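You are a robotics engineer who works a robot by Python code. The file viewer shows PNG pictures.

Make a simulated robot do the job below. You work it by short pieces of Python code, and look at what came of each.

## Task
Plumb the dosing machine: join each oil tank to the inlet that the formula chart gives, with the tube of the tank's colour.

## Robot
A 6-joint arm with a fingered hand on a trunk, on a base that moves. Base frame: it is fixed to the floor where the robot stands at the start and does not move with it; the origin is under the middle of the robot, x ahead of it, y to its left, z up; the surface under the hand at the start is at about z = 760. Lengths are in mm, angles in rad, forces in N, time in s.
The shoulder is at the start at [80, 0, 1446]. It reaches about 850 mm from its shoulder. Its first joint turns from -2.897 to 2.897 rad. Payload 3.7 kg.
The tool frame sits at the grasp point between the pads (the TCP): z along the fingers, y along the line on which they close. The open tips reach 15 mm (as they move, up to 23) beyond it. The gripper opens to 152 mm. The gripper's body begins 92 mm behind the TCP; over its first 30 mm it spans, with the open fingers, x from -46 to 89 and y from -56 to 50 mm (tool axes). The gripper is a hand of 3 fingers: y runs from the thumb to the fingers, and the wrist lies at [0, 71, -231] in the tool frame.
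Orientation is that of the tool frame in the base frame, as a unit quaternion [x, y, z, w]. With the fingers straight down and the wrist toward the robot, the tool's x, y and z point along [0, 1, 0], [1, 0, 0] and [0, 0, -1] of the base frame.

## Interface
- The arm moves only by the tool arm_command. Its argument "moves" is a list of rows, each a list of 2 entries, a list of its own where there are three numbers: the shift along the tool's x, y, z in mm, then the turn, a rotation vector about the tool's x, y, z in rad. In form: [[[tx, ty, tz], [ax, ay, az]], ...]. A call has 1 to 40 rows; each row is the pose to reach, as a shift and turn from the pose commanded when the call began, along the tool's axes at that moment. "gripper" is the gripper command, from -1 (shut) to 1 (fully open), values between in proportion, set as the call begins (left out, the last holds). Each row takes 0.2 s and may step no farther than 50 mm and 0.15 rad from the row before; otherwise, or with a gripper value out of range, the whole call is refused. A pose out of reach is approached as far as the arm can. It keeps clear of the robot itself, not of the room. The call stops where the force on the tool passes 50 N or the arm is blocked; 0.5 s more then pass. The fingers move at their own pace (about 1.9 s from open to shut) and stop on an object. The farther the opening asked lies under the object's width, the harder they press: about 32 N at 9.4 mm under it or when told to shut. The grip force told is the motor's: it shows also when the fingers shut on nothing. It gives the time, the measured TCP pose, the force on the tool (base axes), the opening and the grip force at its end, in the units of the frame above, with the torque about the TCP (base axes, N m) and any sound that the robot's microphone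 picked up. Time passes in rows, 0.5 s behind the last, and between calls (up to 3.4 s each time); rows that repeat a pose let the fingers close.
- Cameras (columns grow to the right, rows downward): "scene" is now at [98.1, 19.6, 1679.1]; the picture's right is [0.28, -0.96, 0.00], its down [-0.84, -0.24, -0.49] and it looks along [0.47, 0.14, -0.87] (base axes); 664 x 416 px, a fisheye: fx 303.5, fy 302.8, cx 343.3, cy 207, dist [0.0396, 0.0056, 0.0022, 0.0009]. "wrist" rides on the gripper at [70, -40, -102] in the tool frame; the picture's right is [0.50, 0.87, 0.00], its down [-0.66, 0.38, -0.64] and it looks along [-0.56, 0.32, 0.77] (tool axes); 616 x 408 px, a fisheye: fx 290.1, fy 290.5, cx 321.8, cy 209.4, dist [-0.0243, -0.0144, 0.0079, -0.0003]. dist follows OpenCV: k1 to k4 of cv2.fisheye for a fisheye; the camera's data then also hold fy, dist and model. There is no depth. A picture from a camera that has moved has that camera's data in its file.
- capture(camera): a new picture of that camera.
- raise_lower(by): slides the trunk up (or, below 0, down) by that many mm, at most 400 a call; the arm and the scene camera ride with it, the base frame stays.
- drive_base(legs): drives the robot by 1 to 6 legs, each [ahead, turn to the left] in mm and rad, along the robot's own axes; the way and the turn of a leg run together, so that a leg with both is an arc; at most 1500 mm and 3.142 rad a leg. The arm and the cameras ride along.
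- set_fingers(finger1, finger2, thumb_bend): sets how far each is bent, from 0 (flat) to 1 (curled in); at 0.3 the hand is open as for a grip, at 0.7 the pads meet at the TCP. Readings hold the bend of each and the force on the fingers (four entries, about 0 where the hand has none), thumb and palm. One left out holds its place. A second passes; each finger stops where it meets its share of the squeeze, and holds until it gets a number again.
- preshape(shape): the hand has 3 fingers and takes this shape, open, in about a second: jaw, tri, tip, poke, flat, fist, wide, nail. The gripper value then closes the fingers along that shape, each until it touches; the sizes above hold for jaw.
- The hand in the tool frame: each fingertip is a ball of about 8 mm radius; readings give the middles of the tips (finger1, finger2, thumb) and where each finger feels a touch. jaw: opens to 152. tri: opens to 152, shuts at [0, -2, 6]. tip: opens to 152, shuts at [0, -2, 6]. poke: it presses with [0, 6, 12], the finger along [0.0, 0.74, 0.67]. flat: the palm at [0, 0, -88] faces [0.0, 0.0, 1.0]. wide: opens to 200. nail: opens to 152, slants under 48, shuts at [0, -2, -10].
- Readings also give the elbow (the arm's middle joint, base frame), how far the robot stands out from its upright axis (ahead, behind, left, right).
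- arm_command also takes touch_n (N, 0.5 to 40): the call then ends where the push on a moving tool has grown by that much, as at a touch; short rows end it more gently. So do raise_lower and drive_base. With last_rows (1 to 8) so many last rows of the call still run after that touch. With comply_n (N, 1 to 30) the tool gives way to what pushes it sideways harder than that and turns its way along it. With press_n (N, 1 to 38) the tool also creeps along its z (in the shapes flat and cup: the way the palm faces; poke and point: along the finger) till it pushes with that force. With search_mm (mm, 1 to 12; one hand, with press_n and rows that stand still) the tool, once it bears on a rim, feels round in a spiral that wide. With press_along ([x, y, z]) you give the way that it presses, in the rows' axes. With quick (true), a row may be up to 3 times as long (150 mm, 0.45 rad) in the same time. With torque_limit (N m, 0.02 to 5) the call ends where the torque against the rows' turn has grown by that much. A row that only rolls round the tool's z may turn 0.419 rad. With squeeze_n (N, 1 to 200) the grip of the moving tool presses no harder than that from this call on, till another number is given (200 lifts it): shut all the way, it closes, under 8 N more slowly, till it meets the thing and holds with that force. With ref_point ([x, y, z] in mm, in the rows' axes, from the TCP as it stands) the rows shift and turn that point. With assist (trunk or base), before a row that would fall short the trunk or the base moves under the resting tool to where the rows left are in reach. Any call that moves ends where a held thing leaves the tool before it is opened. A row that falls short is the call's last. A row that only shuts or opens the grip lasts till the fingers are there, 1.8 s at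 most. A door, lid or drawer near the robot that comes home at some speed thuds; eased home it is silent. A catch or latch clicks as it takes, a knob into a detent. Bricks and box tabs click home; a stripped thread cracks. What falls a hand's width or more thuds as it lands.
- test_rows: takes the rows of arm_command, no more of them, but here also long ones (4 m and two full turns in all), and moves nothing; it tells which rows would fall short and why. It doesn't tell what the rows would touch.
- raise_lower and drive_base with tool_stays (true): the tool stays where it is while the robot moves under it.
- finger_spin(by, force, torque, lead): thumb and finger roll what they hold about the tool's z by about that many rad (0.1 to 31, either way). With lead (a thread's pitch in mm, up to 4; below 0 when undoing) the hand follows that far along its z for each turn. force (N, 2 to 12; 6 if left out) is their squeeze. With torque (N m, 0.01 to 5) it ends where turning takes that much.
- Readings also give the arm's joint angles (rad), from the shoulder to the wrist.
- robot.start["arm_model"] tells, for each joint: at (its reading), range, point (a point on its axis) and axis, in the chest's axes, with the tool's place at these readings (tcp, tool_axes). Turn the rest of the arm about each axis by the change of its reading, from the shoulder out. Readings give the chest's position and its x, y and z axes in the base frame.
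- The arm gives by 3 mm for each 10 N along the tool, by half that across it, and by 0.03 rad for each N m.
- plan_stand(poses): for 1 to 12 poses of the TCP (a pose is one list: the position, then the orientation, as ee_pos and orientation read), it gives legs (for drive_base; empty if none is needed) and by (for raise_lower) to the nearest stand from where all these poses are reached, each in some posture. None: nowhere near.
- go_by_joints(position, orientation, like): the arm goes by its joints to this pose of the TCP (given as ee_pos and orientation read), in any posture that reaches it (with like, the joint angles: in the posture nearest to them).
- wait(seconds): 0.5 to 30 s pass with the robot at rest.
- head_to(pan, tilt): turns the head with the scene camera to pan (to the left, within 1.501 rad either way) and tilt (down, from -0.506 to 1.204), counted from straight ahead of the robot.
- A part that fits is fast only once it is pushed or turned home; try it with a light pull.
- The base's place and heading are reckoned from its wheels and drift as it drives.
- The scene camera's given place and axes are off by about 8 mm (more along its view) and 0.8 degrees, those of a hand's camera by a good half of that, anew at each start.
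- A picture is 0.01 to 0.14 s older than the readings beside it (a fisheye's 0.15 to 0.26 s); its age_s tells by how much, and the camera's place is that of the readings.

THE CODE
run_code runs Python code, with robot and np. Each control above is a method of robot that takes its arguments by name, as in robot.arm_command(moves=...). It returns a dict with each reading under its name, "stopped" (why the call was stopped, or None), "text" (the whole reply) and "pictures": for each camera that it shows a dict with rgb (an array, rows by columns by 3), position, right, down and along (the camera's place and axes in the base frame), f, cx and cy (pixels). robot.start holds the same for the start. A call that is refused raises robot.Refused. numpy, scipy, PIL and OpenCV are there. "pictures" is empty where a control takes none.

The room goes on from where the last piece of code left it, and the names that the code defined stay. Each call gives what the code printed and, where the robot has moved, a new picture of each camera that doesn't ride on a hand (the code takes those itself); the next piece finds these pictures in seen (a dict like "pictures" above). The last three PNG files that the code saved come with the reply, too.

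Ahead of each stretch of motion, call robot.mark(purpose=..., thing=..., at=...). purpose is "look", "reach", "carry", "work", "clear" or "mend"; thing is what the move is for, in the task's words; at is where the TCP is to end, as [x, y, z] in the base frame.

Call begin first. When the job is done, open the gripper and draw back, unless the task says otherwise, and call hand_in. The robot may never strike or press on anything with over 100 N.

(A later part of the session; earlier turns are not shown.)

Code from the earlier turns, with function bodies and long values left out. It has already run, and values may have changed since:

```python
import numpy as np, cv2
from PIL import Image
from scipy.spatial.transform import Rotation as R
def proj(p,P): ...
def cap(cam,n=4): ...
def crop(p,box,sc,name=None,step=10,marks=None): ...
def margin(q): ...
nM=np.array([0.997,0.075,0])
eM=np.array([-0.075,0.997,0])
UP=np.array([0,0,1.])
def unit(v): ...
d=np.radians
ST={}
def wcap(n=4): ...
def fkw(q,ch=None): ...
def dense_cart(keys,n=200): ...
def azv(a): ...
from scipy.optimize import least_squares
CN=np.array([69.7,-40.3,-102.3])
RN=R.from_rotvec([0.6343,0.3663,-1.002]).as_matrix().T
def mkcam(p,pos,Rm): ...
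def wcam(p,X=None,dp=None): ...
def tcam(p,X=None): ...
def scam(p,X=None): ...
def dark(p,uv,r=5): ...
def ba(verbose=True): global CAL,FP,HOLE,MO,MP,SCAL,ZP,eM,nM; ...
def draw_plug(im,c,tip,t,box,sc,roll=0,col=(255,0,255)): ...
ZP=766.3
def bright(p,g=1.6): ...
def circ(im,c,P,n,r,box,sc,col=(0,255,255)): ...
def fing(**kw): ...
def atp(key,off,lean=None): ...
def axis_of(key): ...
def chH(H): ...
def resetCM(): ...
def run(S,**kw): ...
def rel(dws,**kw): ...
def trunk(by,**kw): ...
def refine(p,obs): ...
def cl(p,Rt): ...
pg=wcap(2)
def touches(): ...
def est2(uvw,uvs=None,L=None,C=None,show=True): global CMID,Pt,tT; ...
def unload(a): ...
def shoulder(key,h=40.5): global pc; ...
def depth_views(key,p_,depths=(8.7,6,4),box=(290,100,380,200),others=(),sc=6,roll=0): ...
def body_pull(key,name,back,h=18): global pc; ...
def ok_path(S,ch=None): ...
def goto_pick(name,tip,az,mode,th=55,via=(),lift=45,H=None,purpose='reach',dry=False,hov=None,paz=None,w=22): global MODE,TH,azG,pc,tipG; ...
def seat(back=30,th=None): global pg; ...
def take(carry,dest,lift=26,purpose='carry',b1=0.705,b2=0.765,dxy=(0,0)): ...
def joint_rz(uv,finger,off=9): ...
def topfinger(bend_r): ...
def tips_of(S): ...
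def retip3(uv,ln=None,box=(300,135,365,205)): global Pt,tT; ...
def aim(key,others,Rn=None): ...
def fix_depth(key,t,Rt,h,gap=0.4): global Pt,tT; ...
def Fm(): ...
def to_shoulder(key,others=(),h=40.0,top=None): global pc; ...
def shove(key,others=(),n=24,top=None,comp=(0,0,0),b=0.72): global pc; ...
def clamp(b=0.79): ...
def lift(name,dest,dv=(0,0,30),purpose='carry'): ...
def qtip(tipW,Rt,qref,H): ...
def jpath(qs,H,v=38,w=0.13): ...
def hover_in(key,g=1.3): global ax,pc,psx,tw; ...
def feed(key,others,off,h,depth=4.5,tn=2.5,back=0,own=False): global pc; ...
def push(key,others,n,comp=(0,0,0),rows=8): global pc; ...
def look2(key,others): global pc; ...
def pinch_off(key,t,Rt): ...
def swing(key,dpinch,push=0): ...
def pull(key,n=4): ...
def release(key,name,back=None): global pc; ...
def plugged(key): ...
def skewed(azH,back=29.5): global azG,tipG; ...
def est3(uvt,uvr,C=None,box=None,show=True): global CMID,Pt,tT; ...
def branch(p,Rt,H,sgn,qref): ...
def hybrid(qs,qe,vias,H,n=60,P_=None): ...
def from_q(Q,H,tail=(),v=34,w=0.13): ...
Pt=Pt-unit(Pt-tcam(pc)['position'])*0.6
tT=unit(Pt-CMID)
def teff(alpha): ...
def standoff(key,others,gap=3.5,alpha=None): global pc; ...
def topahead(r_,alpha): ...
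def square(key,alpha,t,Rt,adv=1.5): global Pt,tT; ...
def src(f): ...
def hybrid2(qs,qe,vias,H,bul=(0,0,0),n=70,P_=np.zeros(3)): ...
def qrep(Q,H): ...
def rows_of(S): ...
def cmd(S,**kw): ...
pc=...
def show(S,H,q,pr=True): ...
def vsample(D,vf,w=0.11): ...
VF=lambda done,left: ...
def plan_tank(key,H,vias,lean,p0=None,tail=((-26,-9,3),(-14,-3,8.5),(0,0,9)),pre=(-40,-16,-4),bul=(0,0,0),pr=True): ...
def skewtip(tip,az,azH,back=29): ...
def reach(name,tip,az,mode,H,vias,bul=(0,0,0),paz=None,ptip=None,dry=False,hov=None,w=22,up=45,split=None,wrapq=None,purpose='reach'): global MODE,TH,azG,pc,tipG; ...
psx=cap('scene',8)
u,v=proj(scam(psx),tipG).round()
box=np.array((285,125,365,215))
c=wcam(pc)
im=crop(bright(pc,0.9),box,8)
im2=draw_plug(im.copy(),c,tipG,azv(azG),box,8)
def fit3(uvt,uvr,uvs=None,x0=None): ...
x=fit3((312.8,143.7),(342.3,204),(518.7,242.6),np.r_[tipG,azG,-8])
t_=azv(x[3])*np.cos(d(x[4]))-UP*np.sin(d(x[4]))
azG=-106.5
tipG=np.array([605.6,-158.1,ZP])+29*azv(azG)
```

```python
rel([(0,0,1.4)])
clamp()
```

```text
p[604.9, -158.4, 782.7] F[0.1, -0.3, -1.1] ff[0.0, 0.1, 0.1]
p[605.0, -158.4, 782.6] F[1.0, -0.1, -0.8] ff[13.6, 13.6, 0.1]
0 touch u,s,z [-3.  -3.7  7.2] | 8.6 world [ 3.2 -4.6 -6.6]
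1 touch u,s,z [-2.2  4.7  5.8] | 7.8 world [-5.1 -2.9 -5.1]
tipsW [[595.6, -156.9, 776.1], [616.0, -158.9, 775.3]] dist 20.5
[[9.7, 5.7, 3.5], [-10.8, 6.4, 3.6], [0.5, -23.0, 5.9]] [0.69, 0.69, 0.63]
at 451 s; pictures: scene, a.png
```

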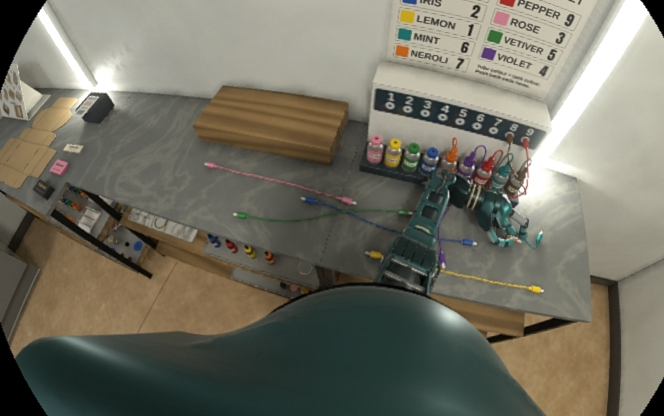

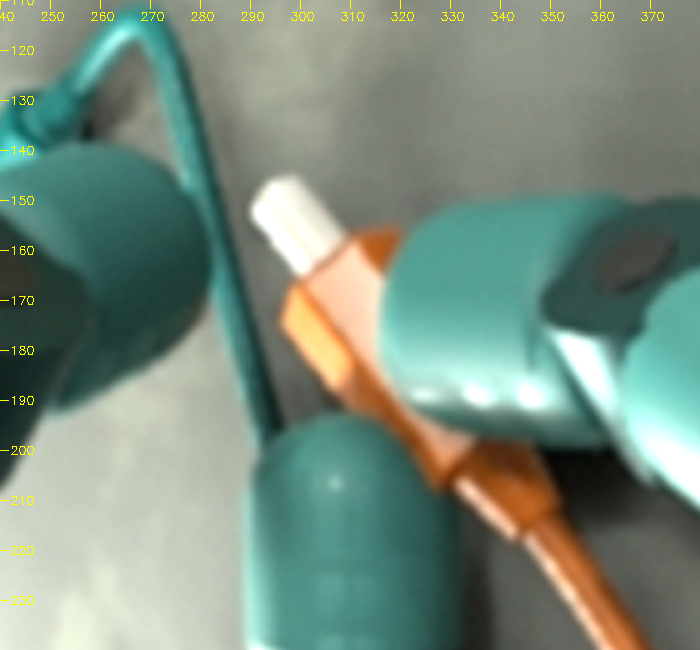

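```python
lift('orange tube',HOLE[7]-nM*30,dv=(-6,6,32))
```

```text
p[597.3, -152.0, 816.9] F[-0.1, 0.0, -0.8] ff[13.5, 13.5, 0.1]
0 touch u,s,z [-3.3 -3.8  7.5] | 9.0 world [ 3.2 -4.6 -7. ]
1 touch u,s,z [-2.2  4.9  6.2] | 8.2 world [-5.3 -3.2 -5.3]
[[9.7, 5.7, 3.5], [-10.8, 6.4, 3.6], [0.5, -23.0, 5.9]]
at 452 s; pictures: scene, a.png
```

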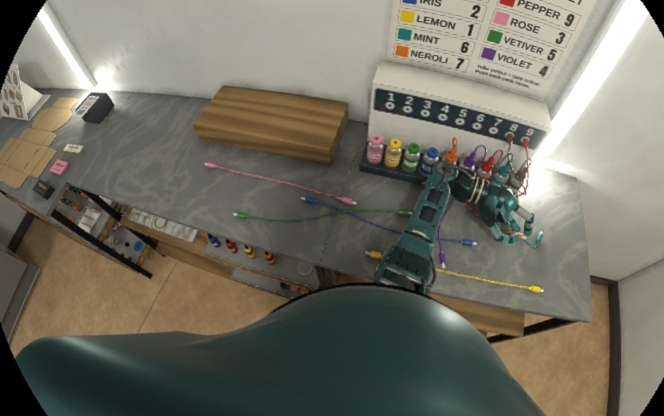

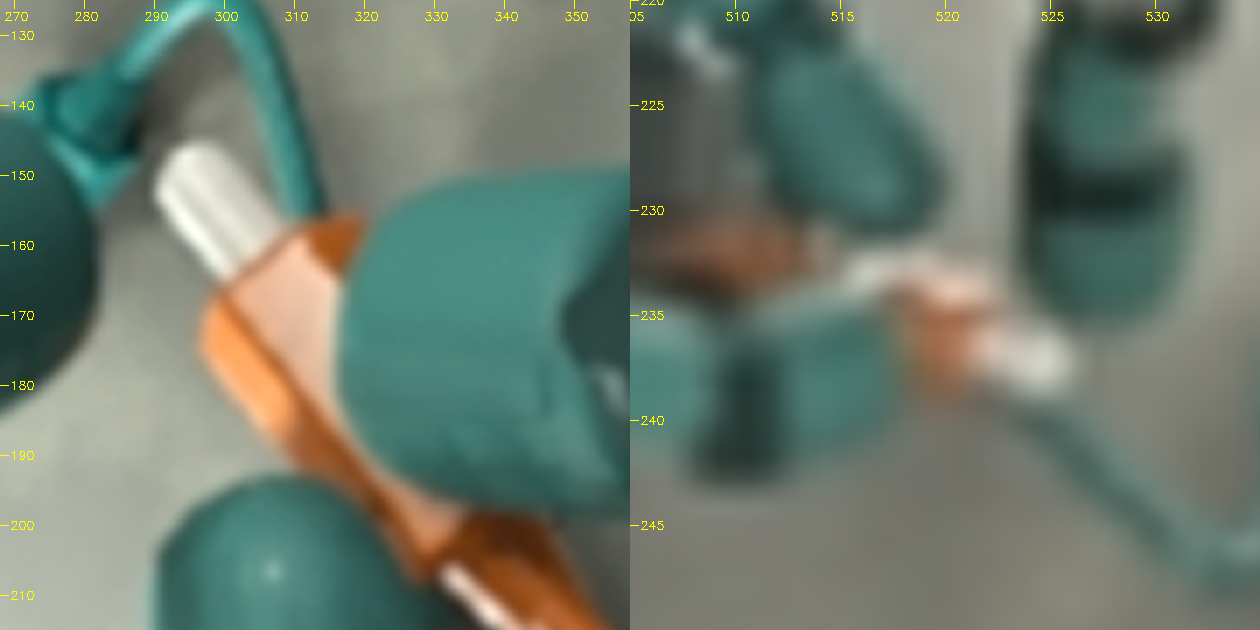

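```python
est2((297.3,152.8),(524.2,237.1),show=False)
est3((297.3,152.8),(347.5,214))
for roll in (-30,-15,0,15,30):
    for Ht in (1280,1320,1360,1400):
        p,Rt=atp(7,(-15,0,0),roll); p2,_=atp(7,(8.7,0,0),roll); out=[]
        for sg in (1,-1):
            q=branch(p,Rt,Ht,sg,None); q2=branch(p2,Rt,Ht,sg,None); out.append(None if q is None or q2 is None else (q.round(2).tolist(),round(min(margin(q),margin(q2)),2)))
        print(roll,Ht,out)
    print(cl(p2,Rt))
```

```text
L plane 153.6 L tri 147.4 res [-0.7  0.5 -0.1  0.2] | tip [ 9.1  2.  26.8] C [-8.8  0.  10.4] alpha 47.5 side 4.7 ahead 24.3
tip [ 8.8  1.3 28.1] C [-8.8  0.  10.4] alpha 45.7 side 2.6 ahead 25.0 L 150.7 res [-0.   0.1 -0.1  0.1  0.3  0.3  0.2]
-30 1280 [([0.66, 0.49, 0.0, 1.38, -1.94, 0.84, -0.54], np.float64(0.12)), ([0.66, 0.49, 0.0, 1.38, 1.21, -0.84, 2.6], np.float64(0.4))]
-30 1320 [([0.66, 0.48, 0.0, 1.25, -1.81, 0.8, -0.72], np.float64(0.16)), ([0.66, 0.48, 0.0, 1.25, 1.33, -0.8, 2.42], np.float64(0.58))]
-30 1360 [([0.66, 0.49, 0.0, 1.08, -1.65, 0.78, -0.94], np.float64(0.18)), ([0.66, 0.49, 0.0, 1.08, 1.49, -0.78, 2.2], np.float64(0.8))]
-30 1400 [([0.66, 0.53, 0.0, 0.86, -1.46, 0.78, -1.21], np.float64(0.18)), ([0.66, 0.53, 0.0, 0.86, 1.68, -0.78, 1.93], np.float64(0.63))]
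{'body': (-4.8, 10), 'p_8': (-1.9, 0), 'p_mint': (8.9, 2)}
-15 1280 [([0.61, 0.45, 0.0, 1.52, -2.09, 0.84, -0.63], np.float64(0.12)), ([0.61, 0.45, 0.0, 1.52, 1.05, -0.84, 2.51], np.float64(0.49))]
-15 1320 [([0.61, 0.42, 0.0, 1.4, -1.97, 0.77, -0.8], np.float64(0.19)), ([0.61, 0.42, 0.0, 1.4, 1.17, -0.77, 2.34], np.float64(0.66))]
-15 1360 [([0.61, 0.42, 0.0, 1.26, -1.82, 0.73, -1.0], np.float64(0.23)), ([0.61, 0.42, 0.0, 1.26, 1.32, -0.73, 2.14], np.float64(0.86))]
-15 1400 [([0.61, 0.43, 0.0, 1.09, -1.63, 0.7, -1.25], np.float64(0.26)), ([0.61, 0.43, 0.0, 1.09, 1.51, -0.7, 1.89], np.float64(0.92))]
{'body': (-4.8, 10), 'p_8': (-2.1, 0), 'p_mint': (20.2, 1)}
0 1280 [([0.55, 0.4, 0.0, 1.63, -2.23, 0.82, -0.74], np.float64(0.14)), ([0.55, 0.4, 0.0, 1.63, 0.91, -0.82, 2.4], np.float64(0.61))]
0 1320 [([0.55, 0.37, 0.0, 1.52, -2.12, 0.74, -0.91], np.float64(0.22)), ([0.55, 0.37, 0.0, 1.52, 1.03, -0.74, 2.24], np.float64(0.77))]
0 1360 [([0.55, 0.36, 0.0, 1.39, -1.96, 0.67, -1.11], np.float64(0.29)), ([0.55, 0.36, 0.0, 1.39, 1.18, -0.67, 2.04], np.float64(0.97))]
0 1400 [([0.55, 0.36, 0.0, 1.23, -1.77, 0.63, -1.35], np.float64(0.33)), ([0.55, 0.36, 0.0, 1.23, 1.37, -0.63, 1.79], np.float64(1.08))]
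{'body': (-4.8, 10), 'p_8': (0.5, 0), 'p_violet': (28.7, 5)}
15 1280 [([0.48, 0.35, 0.0, 1.71, -2.36, 0.78, -0.89], np.float64(0.18)), ([0.48, 0.35, 0.0, 1.71, 0.78, -0.78, 2.25], np.float64(0.75))]
15 1320 [([0.48, 0.32, 0.0, 1.6, -2.25, 0.68, -1.04], np.float64(0.28)), ([0.48, 0.32, 0.0, 1.6, 0.89, -0.68, 2.1], np.float64(0.9))]
15 1360 [([0.48, 0.3, 0.0, 1.47, -2.09, 0.6, -1.24], np.float64(0.36)), ([0.48, 0.3, 0.0, 1.47, 1.05, -0.6, 1.9], np.float64(1.09))]
15 1400 [([0.48, 0.3, 0.0, 1.32, -1.87, 0.54, -1.5], np.float64(0.42)), ([0.48, 0.3, 0.0, 1.32, 1.27, -0.54, 1.64], np.float64(1.18))]
{'body': (-4.8, 10), 'p_8': (7.3, 0), 'p_violet': (21.9, 5)}
30 1280 [([0.4, 0.3, 0.0, 1.75, -2.48, 0.71, -1.06], np.float64(0.25)), ([0.4, 0.3, 0.0, 1.75, 0.66, -0.71, 2.08], np.float64(0.82))]
30 1320 [([0.4, 0.27, 0.0, 1.64, -2.36, 0.6, -1.21], np.float64(0.36)), ([0.4, 0.27, 0.0, 1.64, 0.78, -0.6, 1.93], np.float64(0.93))]
30 1360 [([0.4, 0.26, 0.0, 1.51, -2.18, 0.51, -1.42], np.float64(0.45)), ([0.4, 0.26, 0.0, 1.51, 0.96, -0.51, 1.72], np.float64(1.06))]
30 1400 [([0.4, 0.26, 0.0, 1.35, -1.92, 0.44, -1.72], np.float64(0.52)), ([0.4, 0.26, 0.0, 1.35, 1.22, -0.44, 1.42], np.float64(1.21))]
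{'body': (-4.8, 10), 'p_violet': (13.5, 6), 'p_8': (15.2, 0)}
at 452 s; pictures: a.png
```

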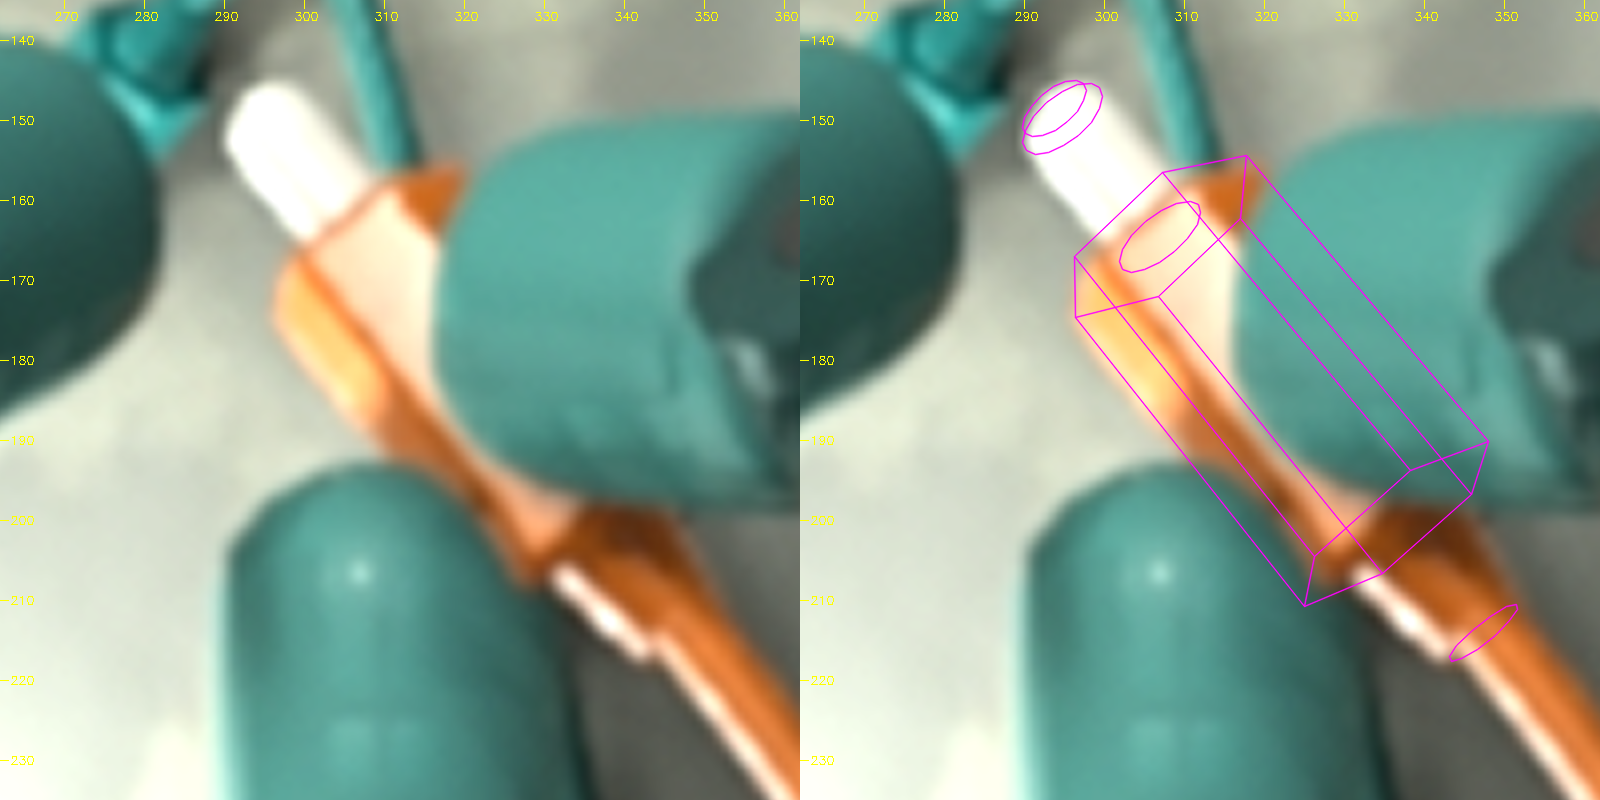

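```python
def plan_inlet(key,H2,roll,vias,n0=-135,z0=45,sg=1,bul=(0,0,0),e0=0,pr=True):
    H1=ST['ch'][2]; qs=ST['q'].copy()
    pC,RC=atp(key,(n0,e0,z0),roll); qC=branch(pC,RC,H2,sg,None)
    Q=hybrid2(qs,qC,vias,H1,bul,n=80,P_=Pt); print(qrep(Q,H1),qC)
    S1=vsample([fkw(q,chH(H1)) for q in Q],lambda done,left:min(32,8+0.6*done,8+0.6*left),w=0.125); ok=show(S1,H1,qs,pr)
    return S1 if ok else None
def plan_in2(key,roll,keys=((-80,0,43),(-38,0,24),(-19,0,3),(-15,0,0)),p0=None,H=None,q=None,pr=True):
    p0=p0 or (ST['p'],ST['R']); S=vsample(dense_cart([p0]+[atp(key,o,roll) for o in keys]),VF); ok=show(S,H or ST['ch'][2],ST['q'] if q is None else q,pr); print(cl(*S[-1])); return S
print(ST['p']+ST['R']@Pt)
ROLL=20
S1=plan_inlet(7,1350,ROLL,[(600,-120,822)])
resetCM(); print(robot.test_rows(moves=rows_of(S1))['text'][:300])
pC,RC=atp(7,(-135,0,45),ROLL); S2=plan_in2(7,ROLL,p0=(pC,RC),H=1350,q=branch(pC,RC,1350,1,None))
```

```text
[ 592.759 -179.713  808.046]
(np.float64(1.93), np.float64(0.07), np.float64(30.0)) [ 0.638  0.03   0.     2.047 -2.225  0.891 -1.077]
rows 19 margin 0.07 clear 39.1 dq 0.19 q end [ 0.638  0.03   0.     2.048 -2.225  0.891 -1.077]
[ 593. -178.  808.] -97 -11 | [ 593. -176.  808.] -95 -12 | [ 593. -173.  809.] -93 -12 | [ 593. -169.  810.] -90 -14 | [ 594. -165.  812.] -85 -15 | [ 594. -159.  813.] -80 -17 | [ 595. -151.  816.] -74 -18 | [ 596. -142.  818.] -67 -20 | [ 598. -133.  820.] -60 -21 | [ 599. -123.  822.] -52 -22 | [ 602. -113.  823.] -45 -21 | [ 605. -102.  824.] -38 -21 | [609. -91. 826.] -31 -19 | [615. -80. 827.] -24 -17 | [621. -69. 828.] -17 -15 | [628. -59. 829.] -11 -12 | [635. -50. 830.] -5 -8 | [643. -41. 830.] 0 -4 | [649. -33. 830.] 5 0 | 
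every row is in reach
fingertips at the last pose, as now bent (base frame): [[624.0, -44.0, 837.0], [621.0, -23.0, 831.0], [644.0, -25.0, 852.0]]
rows 10 margin 0.09 clear 16.3 dq 0.09 q end [ 0.451  0.288  0.     1.524 -2.171  0.593 -1.242]
[659. -32. 980.] 5 0 | [677. -31. 979.] 5 0 | [704. -28. 978.] 5 0 | [725. -26. 972.] 5 0 | [740. -25. 963.] 5 0 | [751. -24. 955.] 5 0 | [757. -24. 947.] 5 0 | [762. -23. 942.] 5 0 | [766. -23. 938.] 5 0 | [769. -23. 935.] 5 0 | 
{'p_violet': (16.3, 5), 'body': (18.9, 10), 'p_8': (23.0, 0)}
at 452 s; pictures: scene
```

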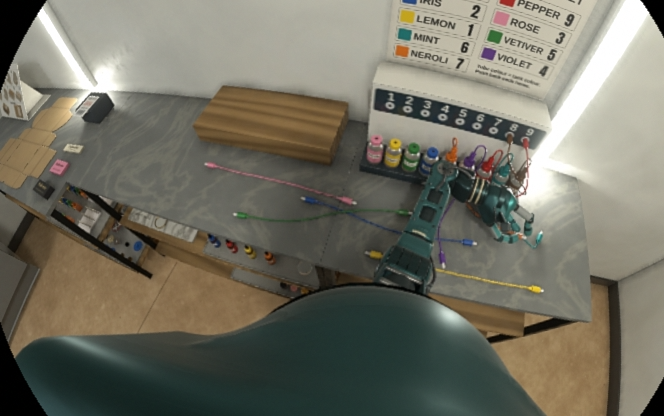

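```python
robot.mark(purpose='carry',thing='orange tube to inlet 7',at=S2[-1][0].round().tolist())
r=run(S1); print(ST['q']); touches()
if not r['stopped']:
    trunk(1350-ST['ch'][2]); touches()
    S2=plan_in2(7,ROLL,pr=False); run(S2); touches(); hover_in(7,1.0)
```

```text
p[589.8, -70.9, 828.3] F[0.5, 0.3, -0.2] ff[14.2, 14.0, 0.1]
[ 0.475 -0.188  0.     1.946 -2.26  -0.037 -1.028]
0 touch u,s,z [-2.6 -4.   5.9] | 7.6 world [ 5.   1.1 -5.6]
1 touch u,s,z [-1.9  5.   6.4] | 8.3 world [ 1.7 -7.2 -3.9]
p[590.6, -72.1, 976.6] F[-0.7, 0.0, -0.7] ff[14.1, 14.3, 0.0]
0 touch u,s,z [-1.7 -4.5  6.2] | 7.8 world [ 5.9  1.3 -4.9]
1 touch u,s,z [-2.7  5.1  6.2] | 8.5 world [ 1.2 -7.1 -4.5]
rows 14 margin 0.16 clear 16.3 dq 0.67 q end [ 0.454  0.287  0.     1.523 -2.165  0.595 -1.248]
{'p_violet': (16.3, 5), 'body': (18.9, 10), 'p_8': (23.0, 0)}
p[740.4, -19.0, 949.3] F[0.2, -0.6, -0.3] ff[14.4, 14.4, 0.0]
0 touch u,s,z [-1.7 -4.3  6.4] | 7.9 world [ 2.8  2.8 -6.8]
1 touch u,s,z [-3.   4.4  6.8] | 8.6 world [ 3.3 -5.9 -5.4]
tip-hole n,e,z [-17.3   2.3   1.7] axis n,e,z [ 1.    0.01 -0.  ]
at 461 s; pictures: scene, a.png, b.png
```

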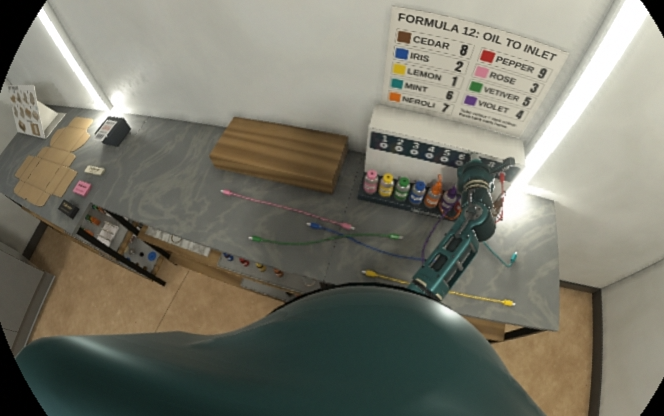

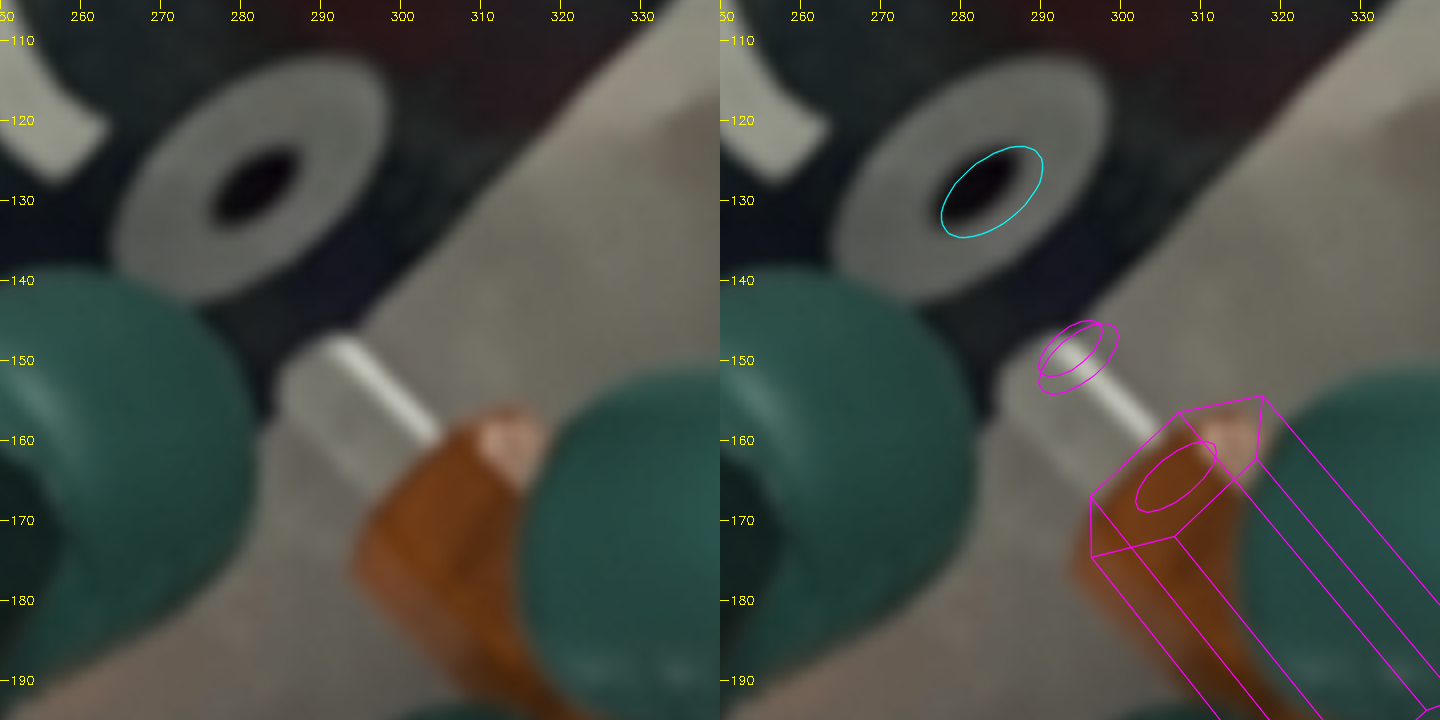

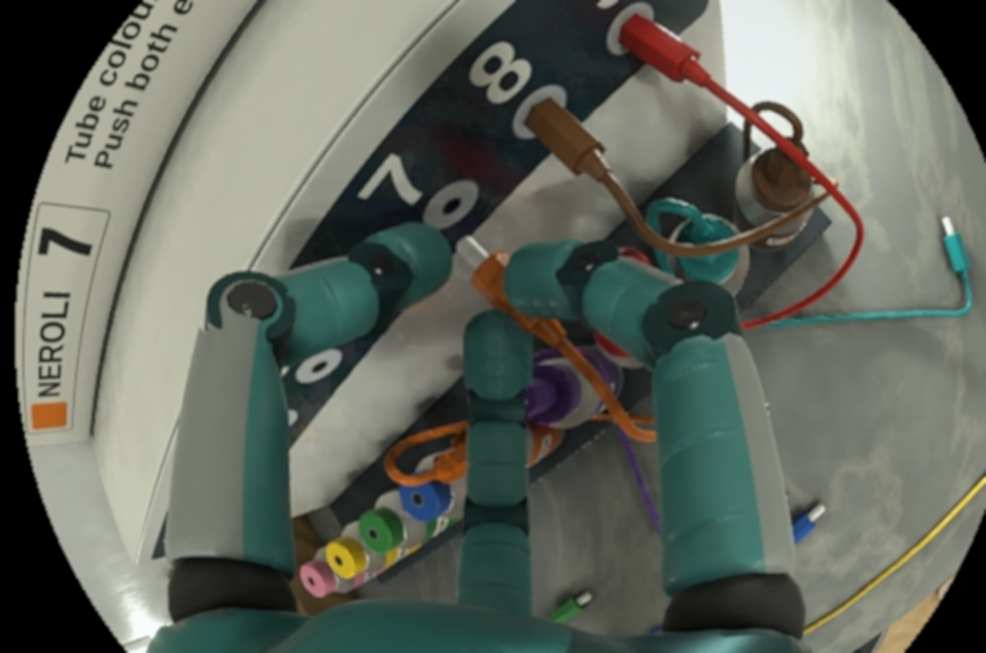

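```python
pc=wcap(8); box=np.array((275,138,365,228)); crop(bright(pc,1.8),box,11,'a.png',5)
```

```text
at 461 s; pictures: a.png
```

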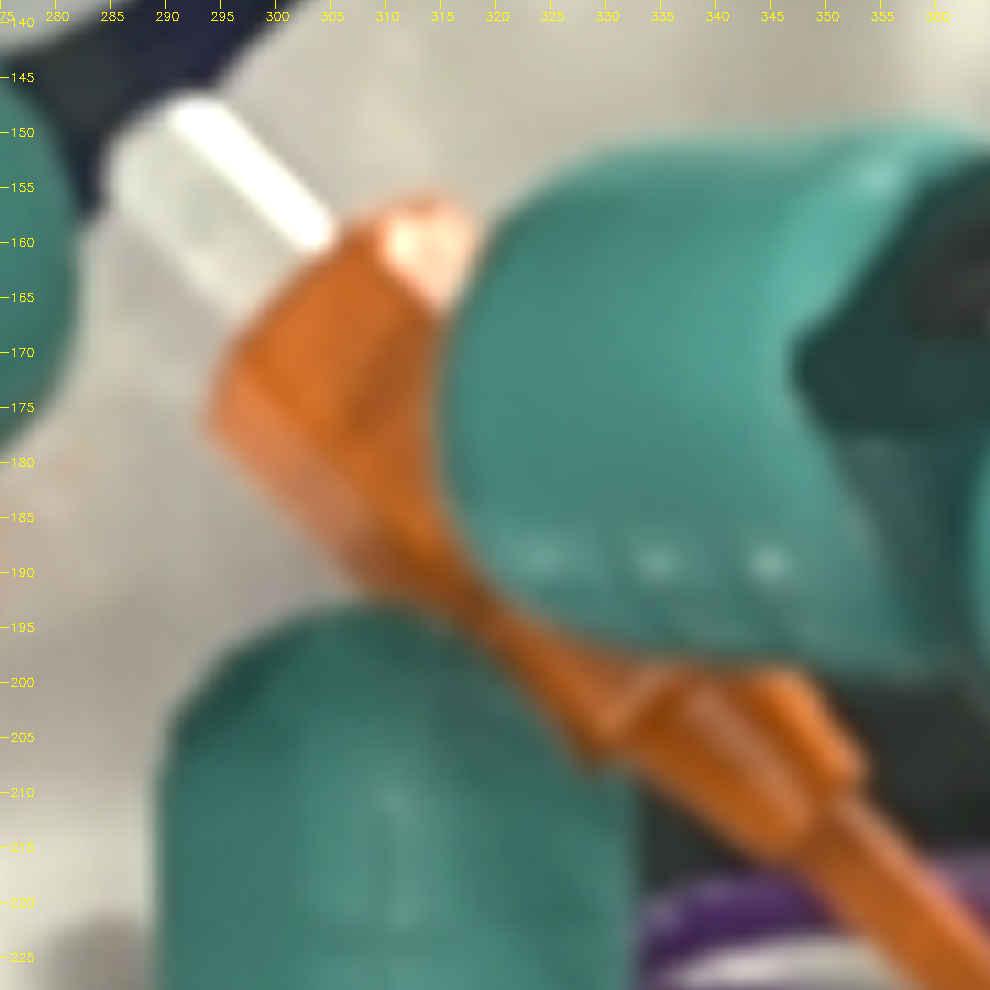

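```python
psx=cap('scene',6)
est3((293.0,155.0),(349.7,212.3))
O=[6,7]; t,Rt,h,off=aim(7,O); print(ST['tips'],[ (r_,topahead(r_,48)) for r_ in (23,20,17,14)])
```

```text
tip [10.5  0.  26.3] C [-8.4 -0.2 10.4] alpha 51.0 side -0.1 ahead 24.7 L 149.5 res [-0.1  0.1 -0.2  0.2  0.5  0.5 -0. ]
pose fix [-0.8 -0.5 -0.7]
end gap 14.9 off e,z [-4.1 -3.2] misalign 6.0
[[ 10.2   5.6   3.9]
 [-10.8   6.4   3.6]
 [  0.5 -23.    5.9]] [(23, [0.4, 0.1, 4.5]), (20, [-1.8, -2.1, 2.3]), (17, [-4.0, -4.3, 0.1]), (14, [-6.3, -6.5, -2.2])]
at 461 s; pictures: a.png
```

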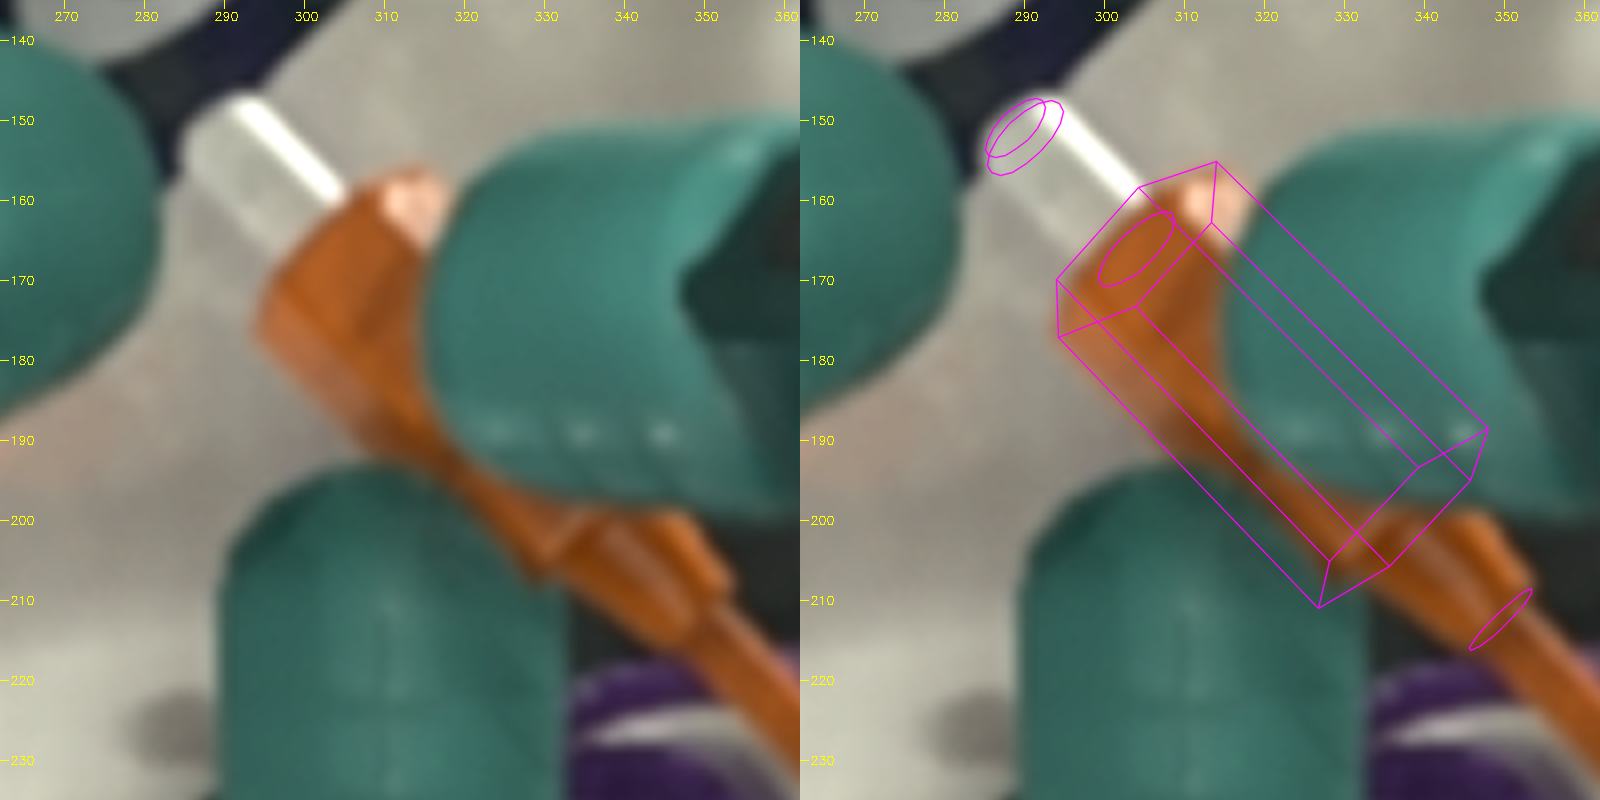

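```python
print([ (r_,topahead(r_,44)) for r_ in (23,20,17,14)])
robot.mark(purpose='work',thing='orange tube plug into inlet 7',at=atp(7,(8.7,0,0),ROLL)[0].round().tolist())
fing(thumb_bend=0.645); print(ST['tips'][2]); pc=wcap(3)
t,Rt,h,off=standoff(7,O,gap=3.5,alpha=44)
```

```text
[(23, [-1.2, -1.0, 1.5]), (20, [-3.3, -3.1, -0.6]), (17, [-5.4, -5.2, -2.7]), (14, [-7.4, -7.3, -4.8])]
p[740.1, -19.0, 949.4] F[-0.7, 0.7, -0.3] ff[14.5, 14.5, 0.0]
[  0.2 -18.4   6.2]
pose fix [ 0.2 -0.1  0.1]
end gap 14.3 off e,z [-4.5 -3.8] misalign 6.0
{'p_violet': (11.7, 5), 'body': (11.8, 10), 'p_8': (15.5, 0)}
p[751.8, -20.8, 943.7] F[0.2, 0.3, 0.4] ff[14.4, 14.4, 0.0]
pose fix [-0.6  0.9 -0.1]
end gap 2.2 off e,z [-1.2  0.3] misalign 6.7
at 464 s; pictures: scene, a.png
```

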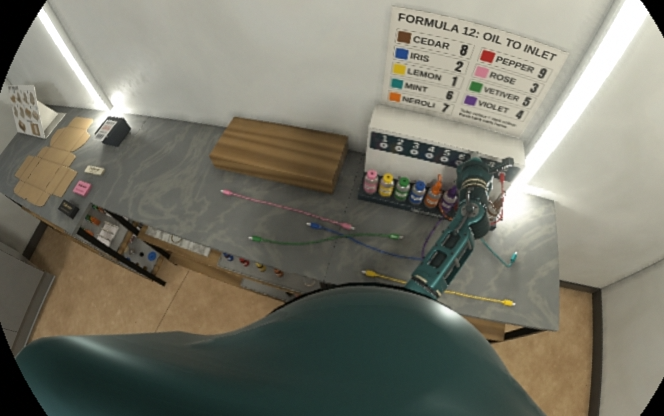

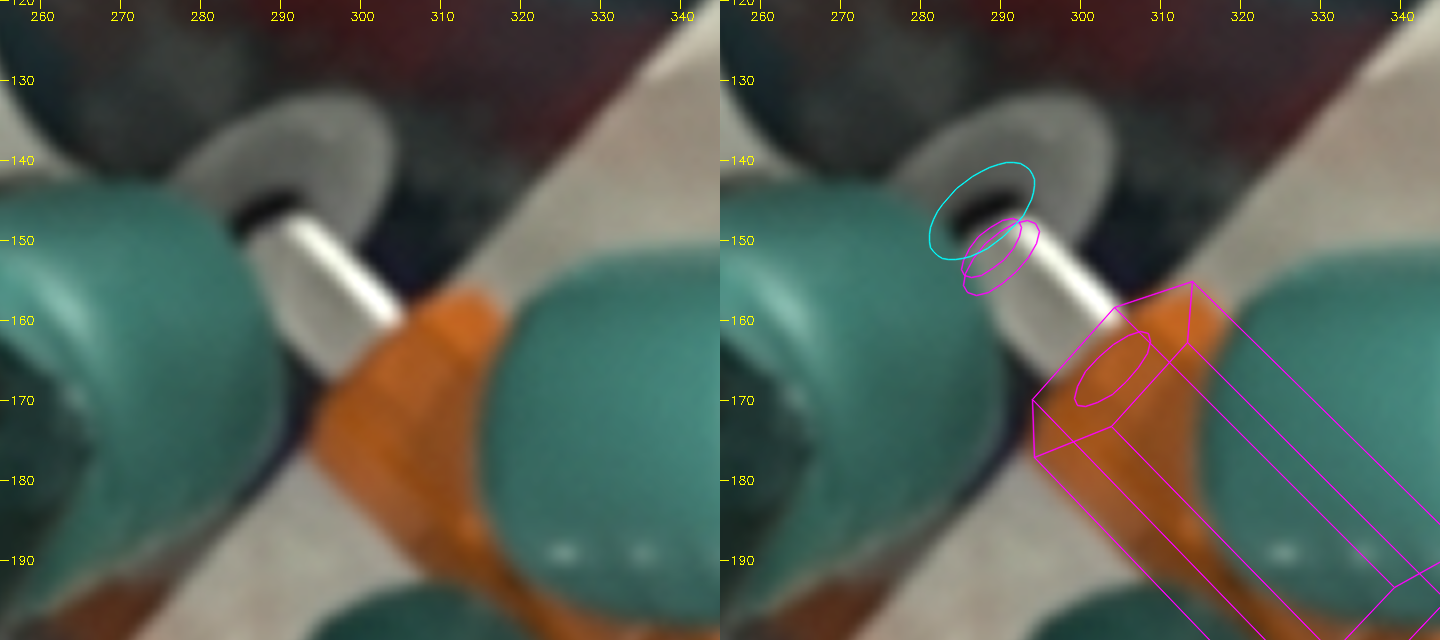

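```python
MAN={}
def holes_seen(keys):
    c=wcam(pc); D={}
    for k in keys:
        if k in MAN: D[k]=np.array(MAN.pop(k),float); continue
        uv=proj(c,HOLE[k]); r=max(3,int(round(3.3*290/np.linalg.norm(HOLE[k]-c['position']))))
        if not(8<uv[0]<608 and 8<uv[1]<400): continue
        x=dark(pc,uv,r)
        if np.hypot(*(x-uv))<4.5: D[k]=x
    return D
def ringview(key,others,box=(255,115,335,185),g=1.8):
    t,Rt=refine(pc,holes_seen(others)); c=mkcam(pc,t+Rt@(CN+CAL[:3]),Rt@RN@R.from_rotvec(CAL[3:6]).as_matrix()); box=np.array(box)
    im=crop(bright(pc,g),box,9); im2=draw_plug(im.copy(),tcam(pc),Pt,tT,box,9)
    for r_ in (4.1,RING): circ(im2,c,HOLE[key],axis_of(key),r_,box,9)
    Image.fromarray(np.hstack([im,im2])).save('a.png'); print(proj(c,HOLE[key]).round(1))
RING=11
print(holes_seen([5,6]),proj(wcam(pc),np.array([HOLE[5],HOLE[6],HOLE[7]])).round(1))
MAN[7]=(288.2,149.0); ringview(7,[7]); MAN[7]=(288.2,149.0); t,Rt,h,off=aim(7,[7])
```

```text
{5: (np.float64(203.8952687184198), np.float64(254.10624442703127))} [[204.  253.6]
 [239.4 206.8]
 [287.2 148.3]]
pose fix [0.5 0.1 0.3]
[288.1 149. ]
pose fix [0.5 0.1 0.3]
end gap 1.2 off e,z [-0.4 -0.1] misalign 6.7
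at 464 s; pictures: a.png
```

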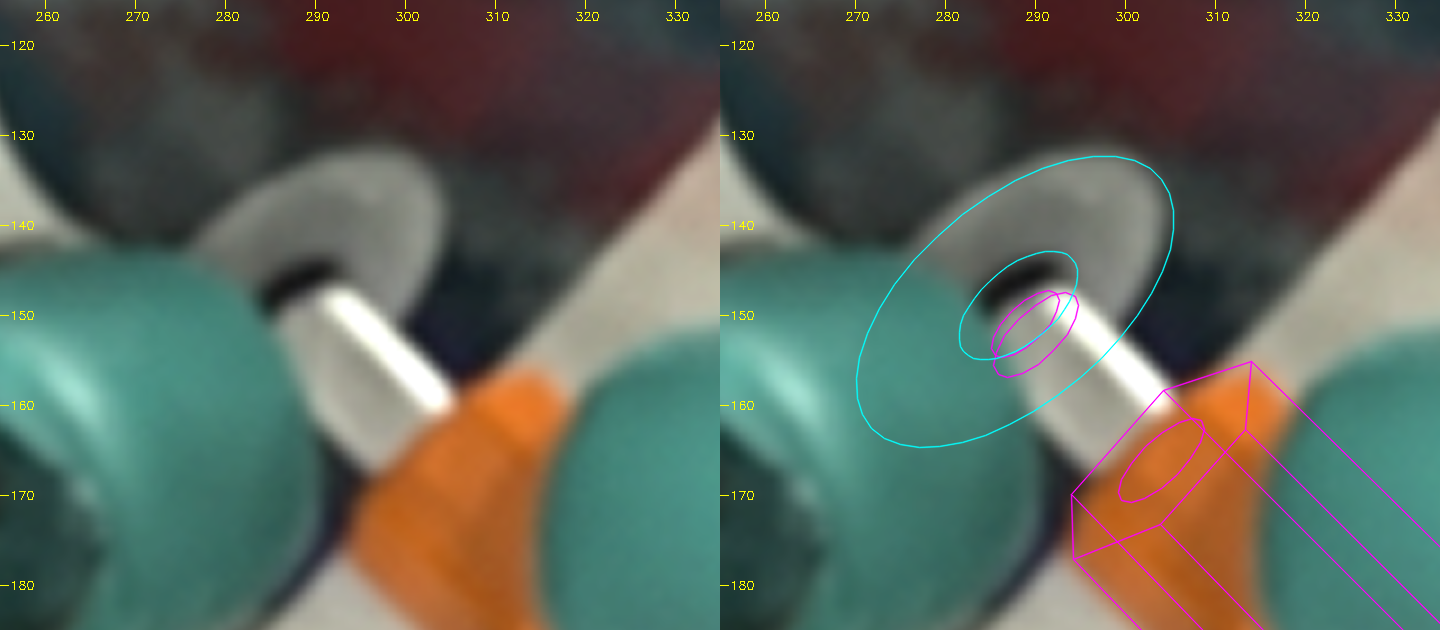

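```python
O=[5]; MAN[7]=(287.3,148.2); t,Rt,h,off=aim(7,[5,7])
t,Rt,h,off=feed(7,O,off,h,depth=4.0); print(Fm())
```

```text
pose fix [ 0.3  0.2 -0.3]
end gap 1.4 off e,z [-0.4  0.6] misalign 6.7
p[754.5, -21.5, 945.1] F[-0.5, -0.3, -0.5] ff[14.6, 14.7, 0.1] STOP in row 6: the force on the tool changed by as much as was aske
0 touch u,s,z [-2.1 -4.6  5.3] | 7.3 world [ 2.1  3.1 -6.3]
1 touch u,s,z [-2.8  4.4  6.8] | 8.6 world [ 3.4 -5.9 -5.2]
pose fix [0.3 0.  0.2]
end gap -1.0 off e,z [ 0.5 -0.7] misalign 6.7
[-0.5 -0.3 -0.5]
at 466 s; pictures: scene, a.png
```

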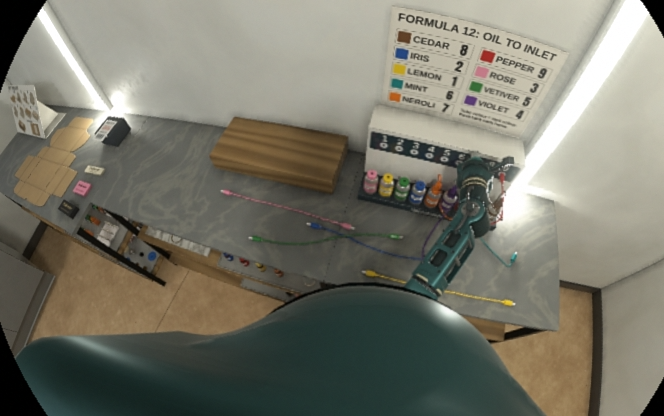

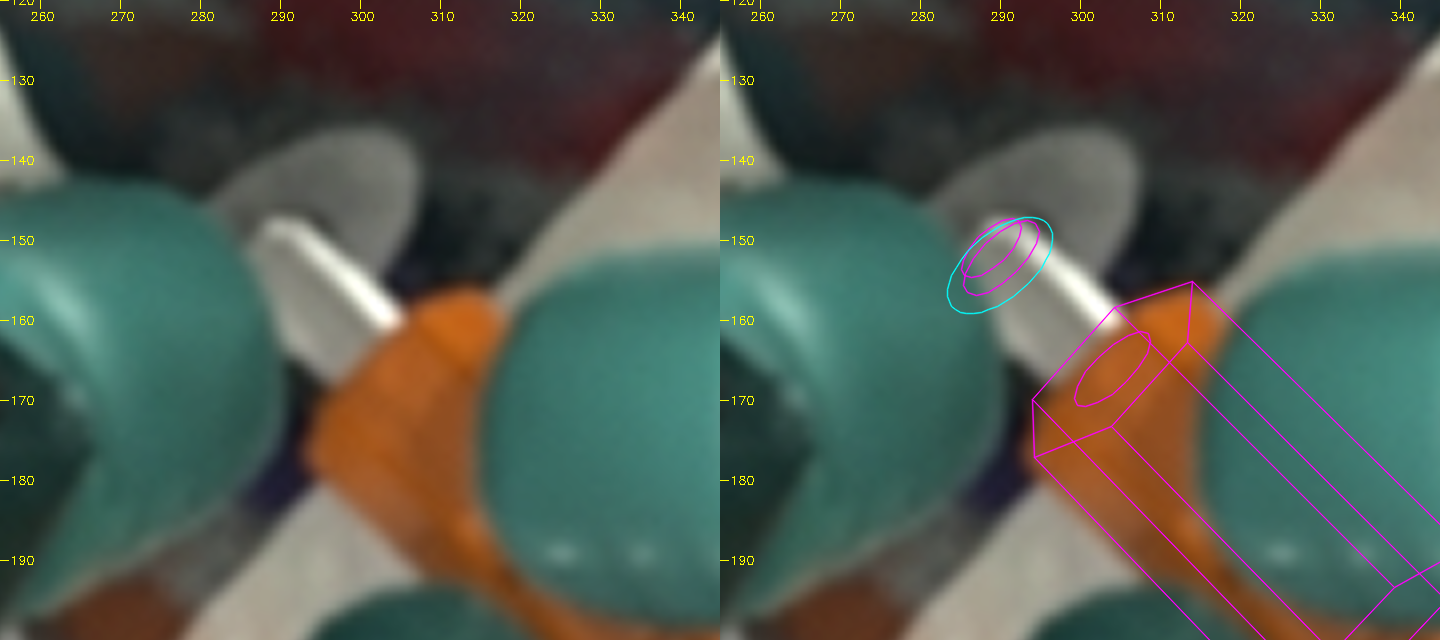

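```python
pc=wcap(8); est3((291.9,155.6),(350.2,211.8),show=False); t,Rt,h,off=aim(7,O)
dd=unit(Pt-tcam(pc)['position']); print('LOS n,e,z',np.round([(Rt@dd)@nM,(Rt@dd)@eM,(Rt@dd)[2]],2))
ringview(7,O,box=(272,130,322,175),g=1.3)
Image.open('a.png').resize((1440,648),Image.BICUBIC).save('a.png')
```

```text
tip [10.9 -0.3 25.8] C [-8.4 -0.4  9.8] alpha 52.3 side -0.8 ahead 25.1 L 149.1 res [-0.1  0.1 -0.2  0.2  0.7  0.8 -0.1]
pose fix [0.3 0.  0.2]
end gap -0.9 off e,z [-0.  -1.3] misalign 8.1
LOS n,e,z [ 0.51  0.25 -0.82]
pose fix [0.3 0.  0.2]
[290.  153.2]
at 466 s; pictures: a.png
```

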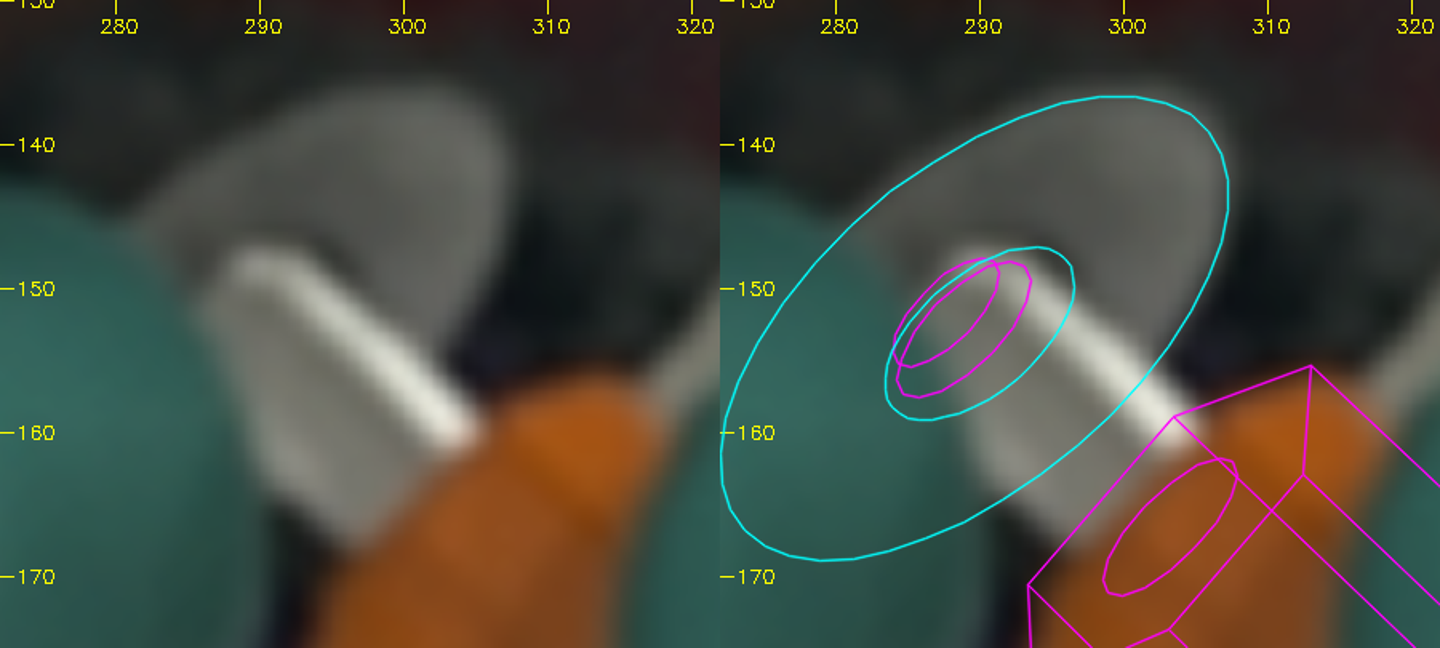

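```python
fix_depth(7,t,Rt,h,gap=-0.4); t,Rt,h,off=aim(7,O)
t,Rt,h,off=feed(7,O,off,0.0,depth=4.5,back=1.0); print(Fm())
```

```text
dL -1.0 LOS n,e,z [ 0.51  0.25 -0.82] tip [11.1  0.2 24.9] alpha 54.0 side 0.3 ahead 24.7
pose fix [0.3 0.  0.2]
end gap -0.4 off e,z [ 0.2 -2.2] misalign 9.8
p[758.8, -22.1, 942.8] F[-0.3, 0.0, -0.9] ff[14.9, 14.6, 0.0] STOP in row 7: the force on the tool changed by as much as was aske
0 touch u,s,z [-3.  -5.   7.4] | 9.4 world [ 3.   2.9 -8.4]
1 touch u,s,z [-1.9  4.3  5.1] | 6.9 world [ 2.8 -5.3 -3.4]
pose fix [-0.   0.3  0.3]
end gap -2.9 off e,z [-0.1  0.3] misalign 10.2
[-0.3  0.  -0.9]
at 468 s; pictures: scene, a.png
```

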